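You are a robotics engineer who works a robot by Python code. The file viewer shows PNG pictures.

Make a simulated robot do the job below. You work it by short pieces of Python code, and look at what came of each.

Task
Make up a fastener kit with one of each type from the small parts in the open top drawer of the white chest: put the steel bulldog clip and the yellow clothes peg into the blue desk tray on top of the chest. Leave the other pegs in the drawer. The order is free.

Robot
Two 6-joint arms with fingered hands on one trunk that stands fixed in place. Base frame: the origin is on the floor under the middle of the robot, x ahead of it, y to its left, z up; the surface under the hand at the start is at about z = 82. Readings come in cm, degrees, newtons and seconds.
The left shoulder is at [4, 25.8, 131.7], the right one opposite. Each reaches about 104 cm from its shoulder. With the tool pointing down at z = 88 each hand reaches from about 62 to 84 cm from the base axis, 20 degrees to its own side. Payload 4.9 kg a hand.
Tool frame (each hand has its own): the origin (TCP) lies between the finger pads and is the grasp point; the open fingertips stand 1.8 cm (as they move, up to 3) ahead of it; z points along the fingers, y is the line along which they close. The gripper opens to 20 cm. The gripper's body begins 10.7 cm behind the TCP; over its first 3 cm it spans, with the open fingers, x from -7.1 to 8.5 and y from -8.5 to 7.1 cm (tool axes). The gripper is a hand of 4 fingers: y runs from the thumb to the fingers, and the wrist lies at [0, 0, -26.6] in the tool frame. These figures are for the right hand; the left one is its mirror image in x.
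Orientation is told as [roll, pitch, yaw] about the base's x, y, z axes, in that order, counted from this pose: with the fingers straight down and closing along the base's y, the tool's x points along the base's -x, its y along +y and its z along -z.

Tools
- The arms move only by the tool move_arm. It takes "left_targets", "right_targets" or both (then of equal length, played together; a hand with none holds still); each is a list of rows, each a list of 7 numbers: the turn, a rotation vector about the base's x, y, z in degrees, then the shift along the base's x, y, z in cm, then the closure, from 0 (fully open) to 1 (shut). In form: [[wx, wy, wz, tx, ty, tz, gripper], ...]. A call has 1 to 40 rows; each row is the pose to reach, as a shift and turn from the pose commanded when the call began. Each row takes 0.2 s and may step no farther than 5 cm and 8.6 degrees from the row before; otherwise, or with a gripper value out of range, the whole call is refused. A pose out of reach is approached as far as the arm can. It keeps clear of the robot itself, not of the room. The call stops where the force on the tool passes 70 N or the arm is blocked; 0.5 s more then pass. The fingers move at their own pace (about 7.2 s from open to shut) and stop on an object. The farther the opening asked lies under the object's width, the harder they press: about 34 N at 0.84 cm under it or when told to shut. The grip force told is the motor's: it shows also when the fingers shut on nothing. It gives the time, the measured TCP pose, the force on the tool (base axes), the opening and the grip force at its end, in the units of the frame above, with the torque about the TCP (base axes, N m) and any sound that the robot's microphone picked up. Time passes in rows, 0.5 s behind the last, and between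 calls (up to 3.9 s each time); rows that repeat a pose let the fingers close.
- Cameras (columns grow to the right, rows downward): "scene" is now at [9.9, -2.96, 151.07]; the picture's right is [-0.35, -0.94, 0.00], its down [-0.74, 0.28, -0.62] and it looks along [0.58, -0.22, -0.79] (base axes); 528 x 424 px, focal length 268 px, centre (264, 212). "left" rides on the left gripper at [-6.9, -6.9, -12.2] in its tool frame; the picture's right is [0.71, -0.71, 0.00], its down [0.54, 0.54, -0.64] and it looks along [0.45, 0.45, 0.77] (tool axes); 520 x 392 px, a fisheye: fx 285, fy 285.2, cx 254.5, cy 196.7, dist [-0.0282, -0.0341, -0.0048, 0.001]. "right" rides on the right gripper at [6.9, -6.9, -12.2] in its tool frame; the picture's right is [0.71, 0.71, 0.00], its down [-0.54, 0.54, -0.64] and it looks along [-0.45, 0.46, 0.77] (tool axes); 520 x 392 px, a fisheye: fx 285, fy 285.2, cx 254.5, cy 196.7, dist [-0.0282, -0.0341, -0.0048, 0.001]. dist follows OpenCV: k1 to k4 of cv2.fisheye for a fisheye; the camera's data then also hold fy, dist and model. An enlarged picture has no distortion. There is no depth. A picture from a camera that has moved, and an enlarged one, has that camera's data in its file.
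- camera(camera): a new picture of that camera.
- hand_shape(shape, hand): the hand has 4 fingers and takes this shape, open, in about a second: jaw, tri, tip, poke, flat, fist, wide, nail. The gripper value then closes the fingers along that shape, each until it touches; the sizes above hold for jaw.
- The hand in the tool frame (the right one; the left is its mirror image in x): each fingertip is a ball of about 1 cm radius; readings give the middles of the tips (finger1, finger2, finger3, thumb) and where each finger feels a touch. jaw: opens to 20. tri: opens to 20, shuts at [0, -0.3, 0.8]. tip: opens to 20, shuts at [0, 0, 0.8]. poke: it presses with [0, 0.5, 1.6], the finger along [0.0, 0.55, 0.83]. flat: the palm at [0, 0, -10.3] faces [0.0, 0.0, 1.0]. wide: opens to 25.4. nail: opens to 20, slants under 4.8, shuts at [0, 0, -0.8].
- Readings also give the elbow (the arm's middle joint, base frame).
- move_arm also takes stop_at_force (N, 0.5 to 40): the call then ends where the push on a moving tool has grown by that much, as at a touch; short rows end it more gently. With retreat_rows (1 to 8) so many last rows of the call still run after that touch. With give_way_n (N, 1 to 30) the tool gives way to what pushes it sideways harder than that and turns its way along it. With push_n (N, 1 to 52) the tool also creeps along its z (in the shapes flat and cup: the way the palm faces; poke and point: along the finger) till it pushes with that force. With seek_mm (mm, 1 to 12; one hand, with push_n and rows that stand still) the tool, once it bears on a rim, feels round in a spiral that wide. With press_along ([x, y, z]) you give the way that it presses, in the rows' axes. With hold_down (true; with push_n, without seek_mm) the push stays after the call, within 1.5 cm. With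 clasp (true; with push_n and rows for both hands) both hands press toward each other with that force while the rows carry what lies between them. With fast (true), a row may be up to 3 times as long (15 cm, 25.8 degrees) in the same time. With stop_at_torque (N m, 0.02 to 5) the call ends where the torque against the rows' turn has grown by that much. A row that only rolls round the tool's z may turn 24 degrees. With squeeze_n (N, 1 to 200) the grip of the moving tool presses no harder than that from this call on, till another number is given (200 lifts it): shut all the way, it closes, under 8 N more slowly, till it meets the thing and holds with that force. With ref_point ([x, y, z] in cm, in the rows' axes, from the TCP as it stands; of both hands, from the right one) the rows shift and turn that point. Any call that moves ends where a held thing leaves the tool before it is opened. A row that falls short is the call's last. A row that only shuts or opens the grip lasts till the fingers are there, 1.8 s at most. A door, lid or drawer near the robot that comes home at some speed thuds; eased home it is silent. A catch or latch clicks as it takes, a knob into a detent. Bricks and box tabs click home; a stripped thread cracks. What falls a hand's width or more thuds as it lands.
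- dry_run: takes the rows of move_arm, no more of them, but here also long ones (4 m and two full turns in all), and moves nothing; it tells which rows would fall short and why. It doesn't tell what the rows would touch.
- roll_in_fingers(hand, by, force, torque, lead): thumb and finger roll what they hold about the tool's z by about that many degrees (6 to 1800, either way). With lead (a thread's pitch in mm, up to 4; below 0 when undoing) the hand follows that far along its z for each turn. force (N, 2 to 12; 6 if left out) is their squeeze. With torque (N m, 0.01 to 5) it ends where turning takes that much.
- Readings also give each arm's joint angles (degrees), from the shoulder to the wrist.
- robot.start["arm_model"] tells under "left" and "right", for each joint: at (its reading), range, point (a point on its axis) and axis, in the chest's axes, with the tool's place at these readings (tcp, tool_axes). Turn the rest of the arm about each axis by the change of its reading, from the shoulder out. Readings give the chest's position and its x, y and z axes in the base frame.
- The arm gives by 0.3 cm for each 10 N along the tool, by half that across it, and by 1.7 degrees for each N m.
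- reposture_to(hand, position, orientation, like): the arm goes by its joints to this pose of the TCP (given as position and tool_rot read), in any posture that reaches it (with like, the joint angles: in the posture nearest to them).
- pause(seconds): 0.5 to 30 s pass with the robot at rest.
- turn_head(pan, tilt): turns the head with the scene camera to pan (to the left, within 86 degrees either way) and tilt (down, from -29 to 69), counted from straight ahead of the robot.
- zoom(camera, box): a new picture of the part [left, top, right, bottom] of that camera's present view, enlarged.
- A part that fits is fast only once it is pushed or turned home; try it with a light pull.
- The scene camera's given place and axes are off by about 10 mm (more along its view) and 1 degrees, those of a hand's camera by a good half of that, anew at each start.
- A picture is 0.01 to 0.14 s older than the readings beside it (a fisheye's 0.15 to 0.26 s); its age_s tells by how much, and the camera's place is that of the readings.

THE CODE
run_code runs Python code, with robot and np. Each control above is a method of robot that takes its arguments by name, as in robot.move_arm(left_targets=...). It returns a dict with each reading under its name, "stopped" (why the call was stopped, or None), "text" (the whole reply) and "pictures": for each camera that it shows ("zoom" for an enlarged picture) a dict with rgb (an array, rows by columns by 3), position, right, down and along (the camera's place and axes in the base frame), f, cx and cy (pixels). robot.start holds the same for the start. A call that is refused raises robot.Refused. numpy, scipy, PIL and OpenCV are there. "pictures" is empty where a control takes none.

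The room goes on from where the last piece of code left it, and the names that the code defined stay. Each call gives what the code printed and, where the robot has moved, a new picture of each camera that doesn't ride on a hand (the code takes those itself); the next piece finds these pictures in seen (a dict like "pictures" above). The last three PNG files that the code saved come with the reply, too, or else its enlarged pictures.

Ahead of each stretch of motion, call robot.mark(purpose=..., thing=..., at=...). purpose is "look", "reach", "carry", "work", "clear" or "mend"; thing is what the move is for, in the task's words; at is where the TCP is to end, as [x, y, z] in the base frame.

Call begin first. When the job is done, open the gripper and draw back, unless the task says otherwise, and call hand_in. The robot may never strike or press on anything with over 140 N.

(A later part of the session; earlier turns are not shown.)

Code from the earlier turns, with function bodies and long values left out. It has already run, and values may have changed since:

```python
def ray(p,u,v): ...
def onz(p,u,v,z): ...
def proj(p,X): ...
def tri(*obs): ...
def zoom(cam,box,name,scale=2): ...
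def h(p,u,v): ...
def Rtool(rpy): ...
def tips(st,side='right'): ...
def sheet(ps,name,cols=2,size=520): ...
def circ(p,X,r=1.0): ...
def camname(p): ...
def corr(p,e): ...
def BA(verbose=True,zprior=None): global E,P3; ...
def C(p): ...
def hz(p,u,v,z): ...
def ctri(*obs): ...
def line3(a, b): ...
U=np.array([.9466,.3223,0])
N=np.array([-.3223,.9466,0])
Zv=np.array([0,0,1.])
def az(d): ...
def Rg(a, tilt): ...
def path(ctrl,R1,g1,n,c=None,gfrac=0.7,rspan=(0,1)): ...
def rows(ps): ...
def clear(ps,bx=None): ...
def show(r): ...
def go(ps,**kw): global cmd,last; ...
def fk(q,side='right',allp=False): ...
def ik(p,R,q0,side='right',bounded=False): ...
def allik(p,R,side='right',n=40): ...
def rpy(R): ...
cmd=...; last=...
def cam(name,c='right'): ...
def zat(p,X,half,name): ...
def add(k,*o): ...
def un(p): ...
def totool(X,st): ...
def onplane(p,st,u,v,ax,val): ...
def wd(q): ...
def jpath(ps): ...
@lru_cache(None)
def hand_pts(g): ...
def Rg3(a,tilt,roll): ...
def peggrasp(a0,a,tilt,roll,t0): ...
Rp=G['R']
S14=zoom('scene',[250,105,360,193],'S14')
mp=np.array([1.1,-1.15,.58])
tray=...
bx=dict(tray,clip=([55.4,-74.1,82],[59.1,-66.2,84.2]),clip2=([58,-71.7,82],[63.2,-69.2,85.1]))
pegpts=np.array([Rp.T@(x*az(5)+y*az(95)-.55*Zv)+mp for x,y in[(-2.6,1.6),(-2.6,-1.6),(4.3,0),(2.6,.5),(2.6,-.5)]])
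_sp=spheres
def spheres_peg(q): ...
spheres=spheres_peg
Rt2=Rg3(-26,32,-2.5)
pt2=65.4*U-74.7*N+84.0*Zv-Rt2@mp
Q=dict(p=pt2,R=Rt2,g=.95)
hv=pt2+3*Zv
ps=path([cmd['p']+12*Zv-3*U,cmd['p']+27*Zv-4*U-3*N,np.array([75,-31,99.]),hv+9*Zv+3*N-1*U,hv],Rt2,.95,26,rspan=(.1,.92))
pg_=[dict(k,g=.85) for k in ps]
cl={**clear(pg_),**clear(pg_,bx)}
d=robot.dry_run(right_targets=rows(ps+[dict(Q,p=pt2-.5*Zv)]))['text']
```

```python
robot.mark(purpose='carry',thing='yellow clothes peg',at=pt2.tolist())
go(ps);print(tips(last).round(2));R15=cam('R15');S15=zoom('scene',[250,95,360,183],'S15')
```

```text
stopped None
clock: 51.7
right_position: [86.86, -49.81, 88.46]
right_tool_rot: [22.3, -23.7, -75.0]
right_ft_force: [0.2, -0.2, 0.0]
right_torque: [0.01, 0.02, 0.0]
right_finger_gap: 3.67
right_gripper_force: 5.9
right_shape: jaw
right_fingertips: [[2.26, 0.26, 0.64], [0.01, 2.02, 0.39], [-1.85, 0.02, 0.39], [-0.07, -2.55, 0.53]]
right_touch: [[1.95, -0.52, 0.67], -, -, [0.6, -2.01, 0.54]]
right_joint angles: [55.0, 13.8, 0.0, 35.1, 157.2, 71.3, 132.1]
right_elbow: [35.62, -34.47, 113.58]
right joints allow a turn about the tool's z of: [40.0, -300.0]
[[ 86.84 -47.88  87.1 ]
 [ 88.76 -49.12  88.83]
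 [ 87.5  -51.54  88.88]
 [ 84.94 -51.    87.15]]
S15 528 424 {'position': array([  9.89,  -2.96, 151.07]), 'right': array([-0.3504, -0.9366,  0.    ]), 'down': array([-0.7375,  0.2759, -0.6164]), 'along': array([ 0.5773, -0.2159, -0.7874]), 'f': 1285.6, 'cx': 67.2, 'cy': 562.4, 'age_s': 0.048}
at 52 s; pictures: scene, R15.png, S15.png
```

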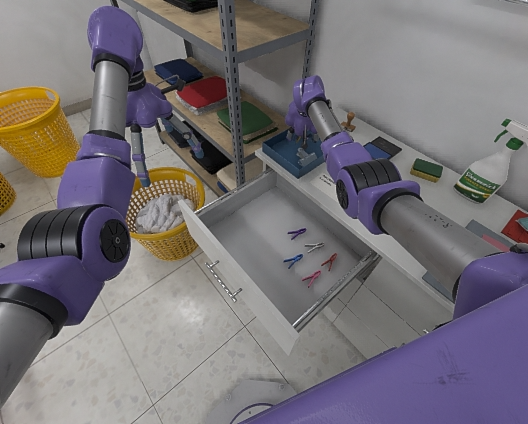

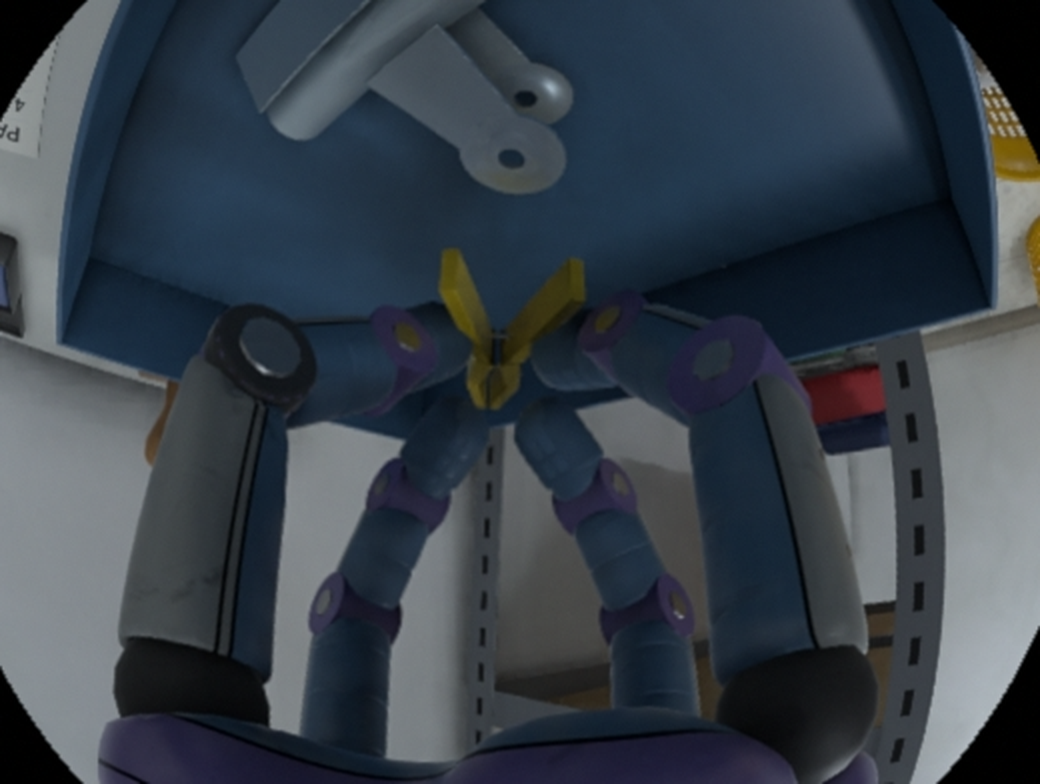

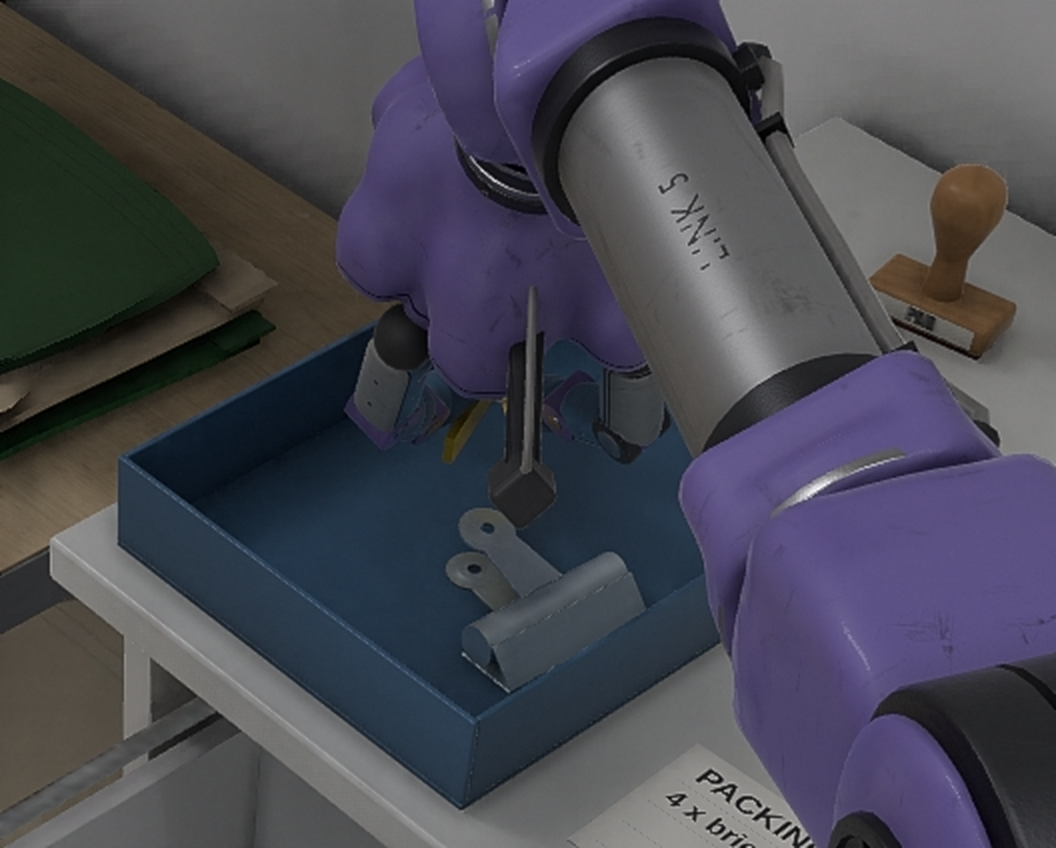

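```python
print('ear',un(ctri(h(R15,511,158),h(S15,487,527))[0]),[un(np.array(last['right_position'])+Rt2@x) for x in pegpts])
cmd['p']=np.array(last['right_position']);sh=0.15*U-0.3*N
ps=[dict(p=cmd['p']-dz*Zv+sh*min(1,dz/1.4),R=Rt2,g=.95) for dz in [.4,.9,1.4,1.9,2.35,2.65,2.85,2.97,3.09,3.21,3.33,3.45,3.57,3.69]]
go(ps,stop_at_force=2.2);print(tips(last).round(2));R16=cam('R16')
```

```text
ear [ 62.12 -70.9   84.34] [array([ 64.91, -71.53,  86.26]), array([ 62.49, -73.62,  86.35]), array([ 68.19, -77.76,  87.04]), array([ 67.46, -76.16,  86.85]), array([ 66.71, -76.81,  86.87])]
stopped stopped in row 14 (right hand): the force on the tool changed by as much as was asked; the commanded pose now lies on the row's line, as far along as the tool got
clock: 55.0
right_position: [87.14, -50.22, 84.94]
right_tool_rot: [22.2, -23.6, -75.0]
right_ft_force: [0.4, -0.2, 0.6]
right_torque: [-0.03, 0.01, -0.01]
right_finger_gap: 3.62
right_gripper_force: 5.8
right_shape: jaw
right_fingertips: [[2.26, 0.24, 0.64], [0.01, 2.02, 0.39], [-1.85, 0.02, 0.39], [0.05, -2.39, 0.6]]
right_touch: [[2.01, -0.46, 0.47], -, -, [0.59, -2.03, 0.42]]
right_joint angles: [59.4, 13.4, 0.0, 22.1, 159.2, 60.8, 136.0]
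right_elbow: [36.94, -34.57, 115.77]
right joints allow a turn about the tool's z of: [30.0, -300.0]
stopped in row 14 (right hand): the force on the tool changed by as much as was asked; the commanded pose now lies on the row's line, as far along as the tool got
[[ 87.1  -48.29  83.58]
 [ 89.04 -49.53  85.3 ]
 [ 87.78 -51.95  85.36]
 [ 85.36 -51.25  83.58]]
at 55 s; pictures: scene, R16.png
```

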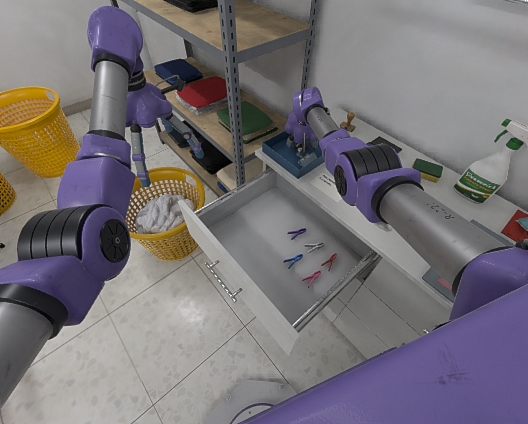

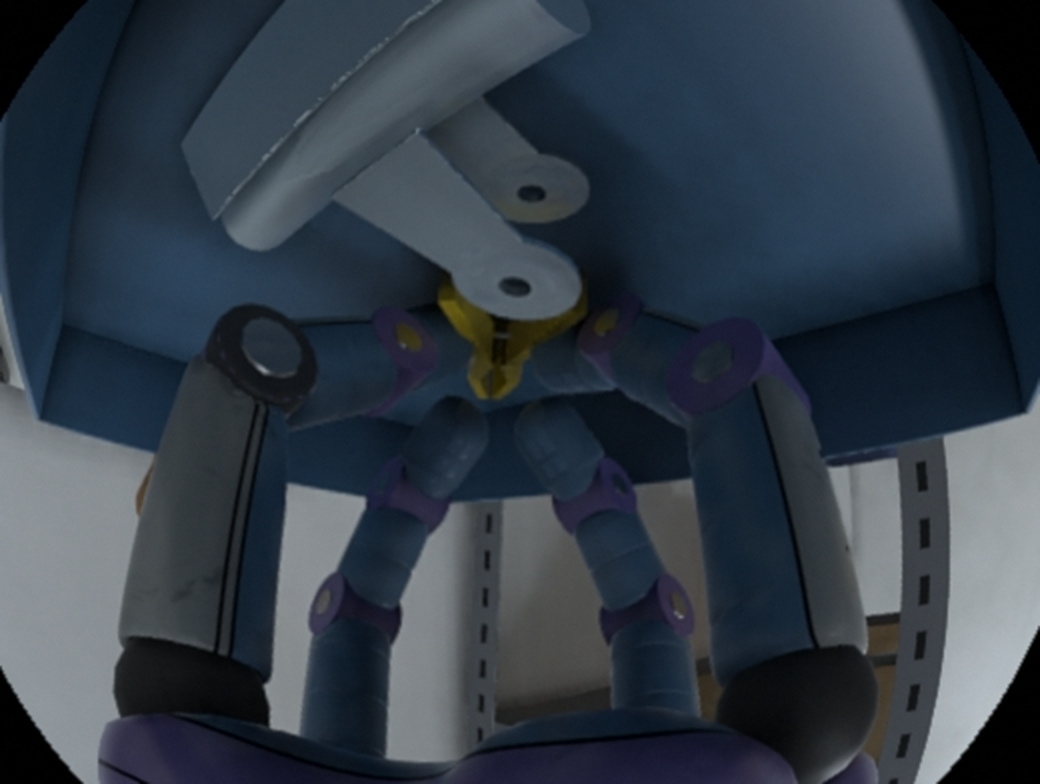

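```python
robot.mark(purpose='clear',thing='yellow clothes peg',at=[77.0,-46.0,101.0])
ps=[dict(p=cmd['p']+dz*Zv,R=Rt2,g=g) for g,dz in[(.87,.08),(.84,.2),(.81,.38),(.78,.56),(.75,.75)]]
go(ps);R17=cam('R17')
```

```text
stopped None
clock: 56.5
right_position: [86.95, -50.22, 85.91]
right_tool_rot: [22.3, -23.6, -75.0]
right_ft_force: [-0.3, 0.7, 1.0]
right_torque: [0.0, -0.02, -0.03]
right_finger_gap: 4.96
right_gripper_force: 0.1
right_shape: jaw
right_fingertips: [[3.44, -0.04, 0.79], [0.05, 3.5, 0.85], [-3.51, 0.06, 0.77], [0.02, -3.51, 0.78]]
right_joint angles: [57.5, 13.6, 0.0, 26.8, 158.8, 64.2, 134.7]
right_elbow: [36.49, -34.54, 115.19]
right joints allow a turn about the tool's z of: [30.0, -300.0]
at 57 s; pictures: scene, R17.png
```

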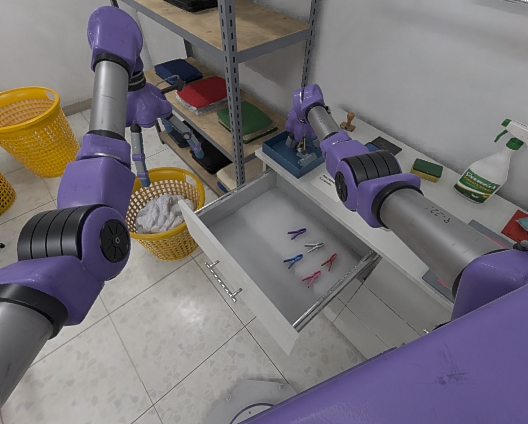

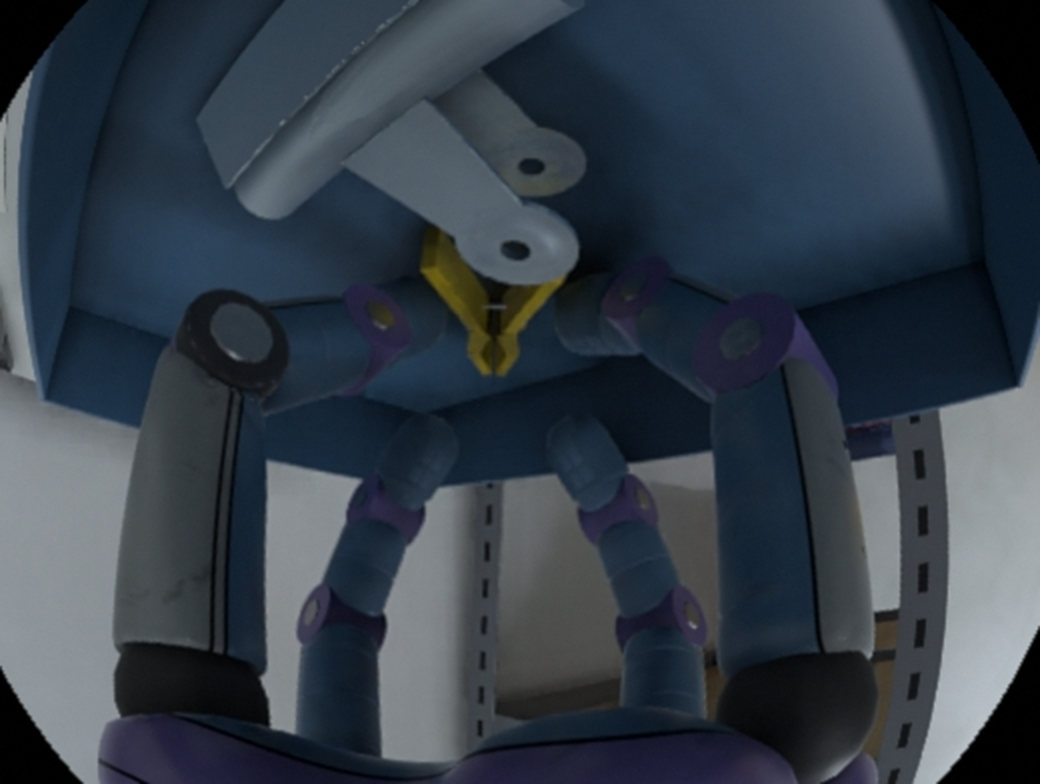

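```python
spheres=_sp
cmd['p']=np.array(last['right_position'])
pe=np.array([73,-45,103.]);Re=Rg3(-22,18,-2)
ps=path([cmd['p']+9*Zv,cmd['p']+14*Zv+[-4,1,0],pe],Re,.3,18,rspan=(.15,1))
for i,k in enumerate(ps): k['g']=.75-.45*np.clip((i-1)/16,0,1)
print(clear(ps,bx));d=robot.dry_run(right_targets=rows(ps))['text'];print(d)
if 'fall short' not in d:
    robot.mark(purpose='clear',thing='blue desk tray',at=pe.tolist())
    go(ps);R18=cam('R18');S18=zoom('scene',[250,100,360,188],'S18');S19=zoom('scene',[200,170,380,315],'S19')
```

```text
{'tnear': (2.9, 0), 'tfront': (3.4, 0), 'tfar': (1.7, 0), 'tback': (7.8, 0), 'clip': (1.2, 0), 'clip2': (1.4, 0)}
every row is in reach
right fingertips at the last pose, as now bent (base frame): [[72.1, -42.0, 101.3], [76.5, -43.7, 102.8], [74.6, -48.3, 102.9], [70.2, -46.6, 101.4]]
stopped None
clock: 60.6
right_position: [73.2, -45.09, 102.85]
right_tool_rot: [11.8, -14.0, -68.5]
right_ft_force: [-0.3, 0.1, -0.2]
right_torque: [0.0, 0.02, 0.0]
right_finger_gap: 13.89
right_gripper_force: 0.1
right_shape: jaw
right_fingertips: [[7.9, -0.01, 0.9], [0.04, 7.85, 0.89], [-7.88, -0.04, 0.85], [-0.03, -7.97, 0.79]]
right_joint angles: [44.3, 18.6, 0.0, 79.0, 137.5, 135.8, 98.6]
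right_elbow: [30.92, -37.85, 108.44]
right joints allow a turn about the tool's z of: [70.0, -270.0]
S18 528 424 {'position': array([  9.91,  -2.96, 151.06]), 'right': array([-0.3504, -0.9366,  0.    ]), 'down': array([-0.7376,  0.2759, -0.6163]), 'along': array([ 0.5772, -0.2159, -0.7875]), 'f': 1285.6, 'cx': 67.2, 'cy': 538.4, 'age_s': 0.046}
S19 528 424 {'position': array([  9.91,  -2.96, 151.06]), 'right': array([-0.3504, -0.9366,  0.    ]), 'down': array([-0.7376,  0.2759, -0.6163]), 'along': array([ 0.5772, -0.2159, -0.7875]), 'f': 783.2, 'cx': 188.0, 'cy': 122.8, 'age_s': 0.046}
at 61 s; pictures: scene, R18.png, S18.png, S19.png
```

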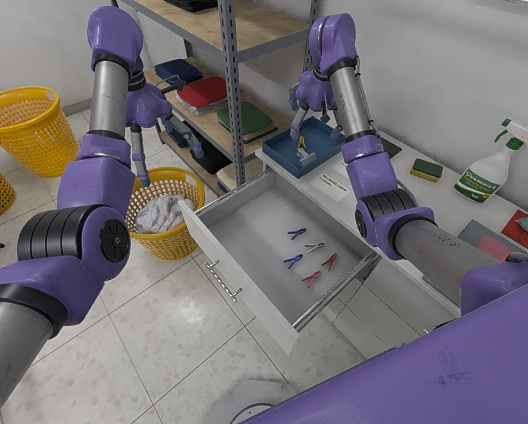

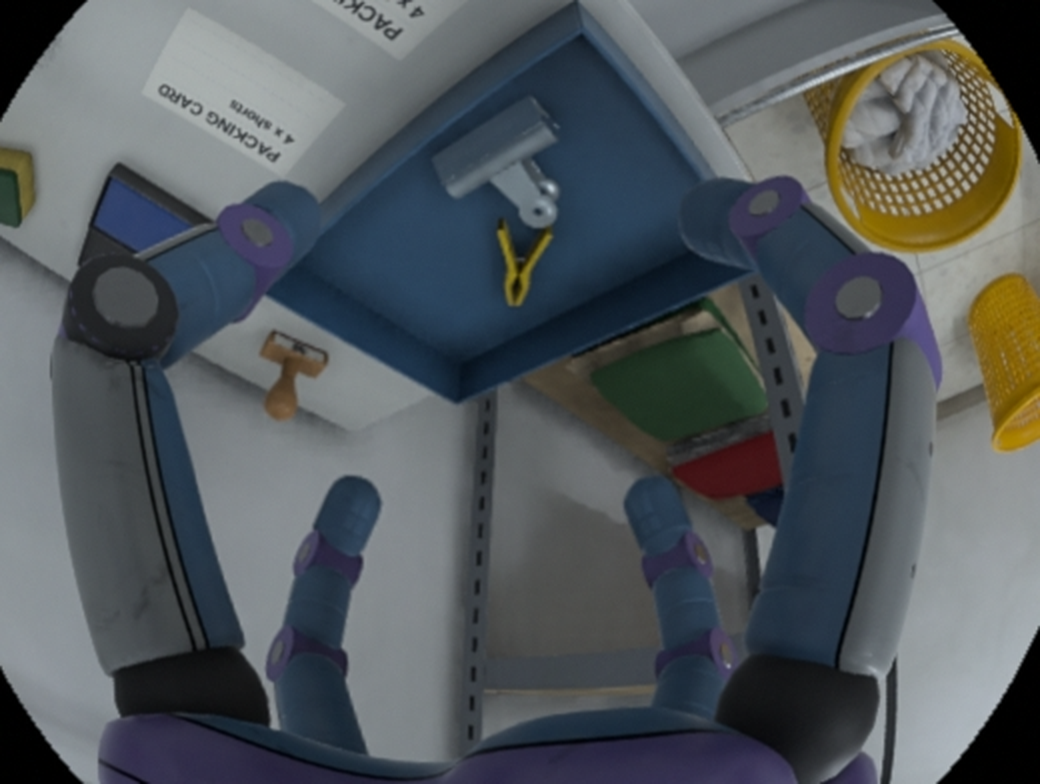

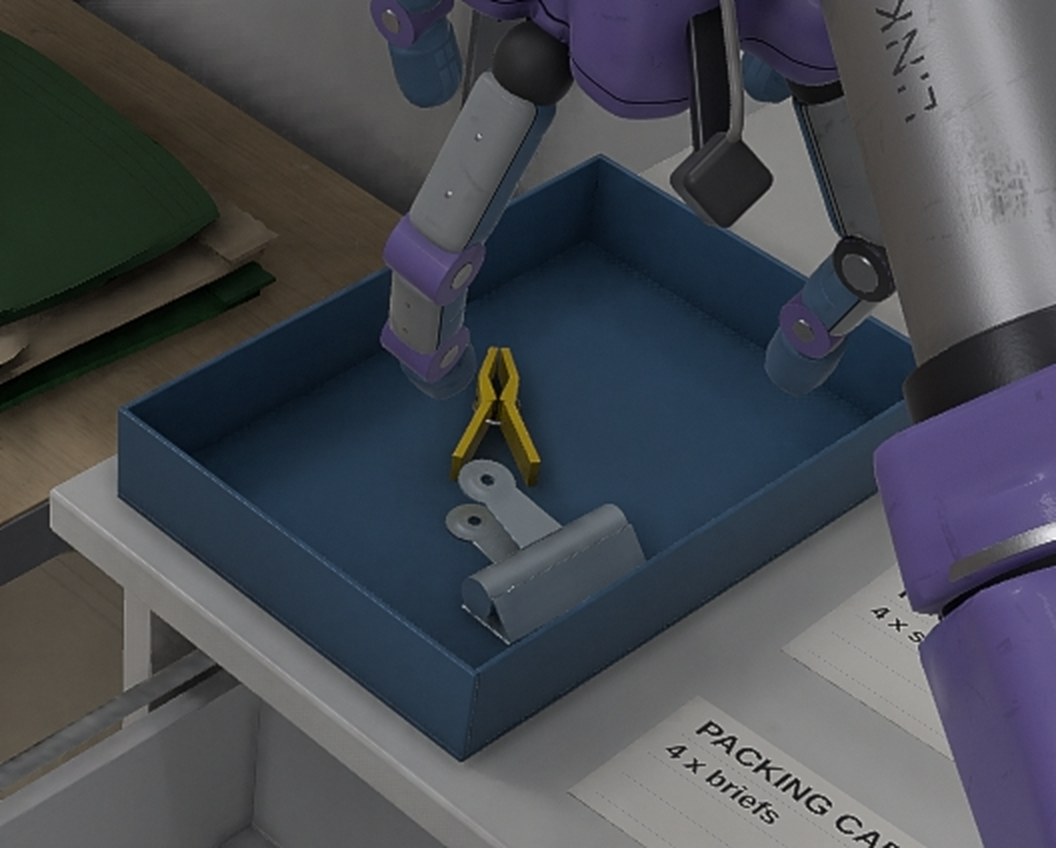

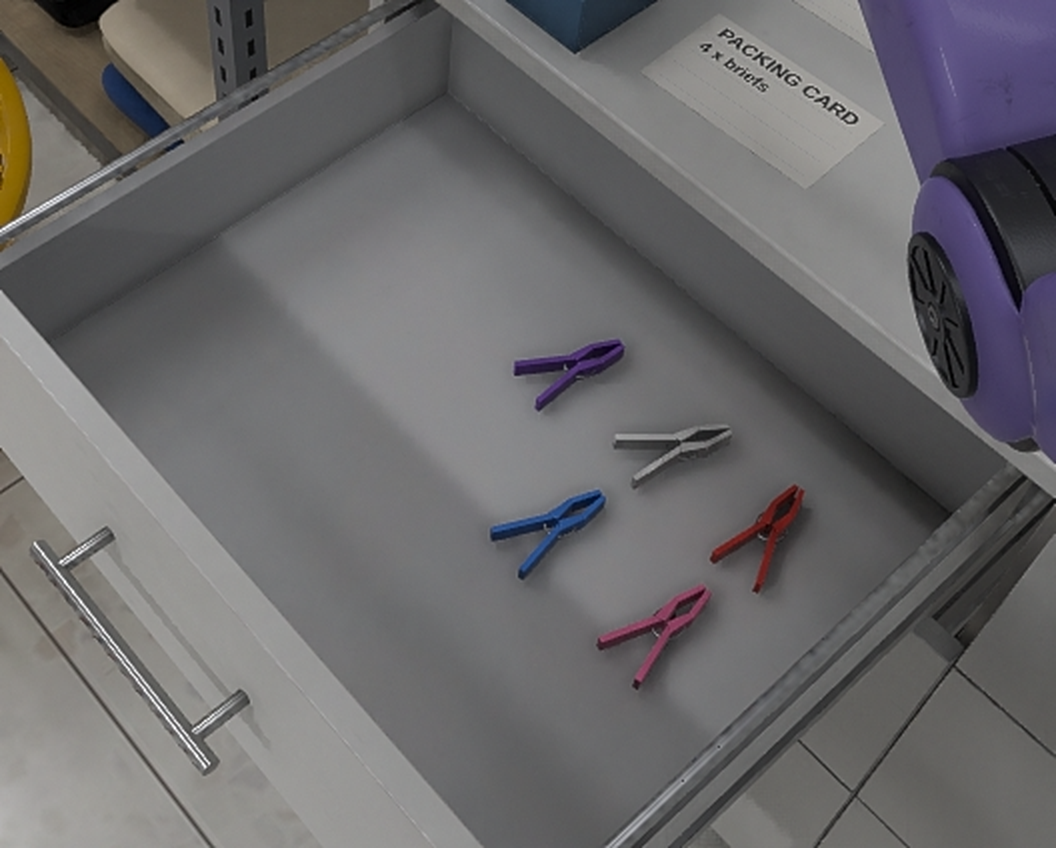

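Request:
hand_in()

```text
Handed in.
```

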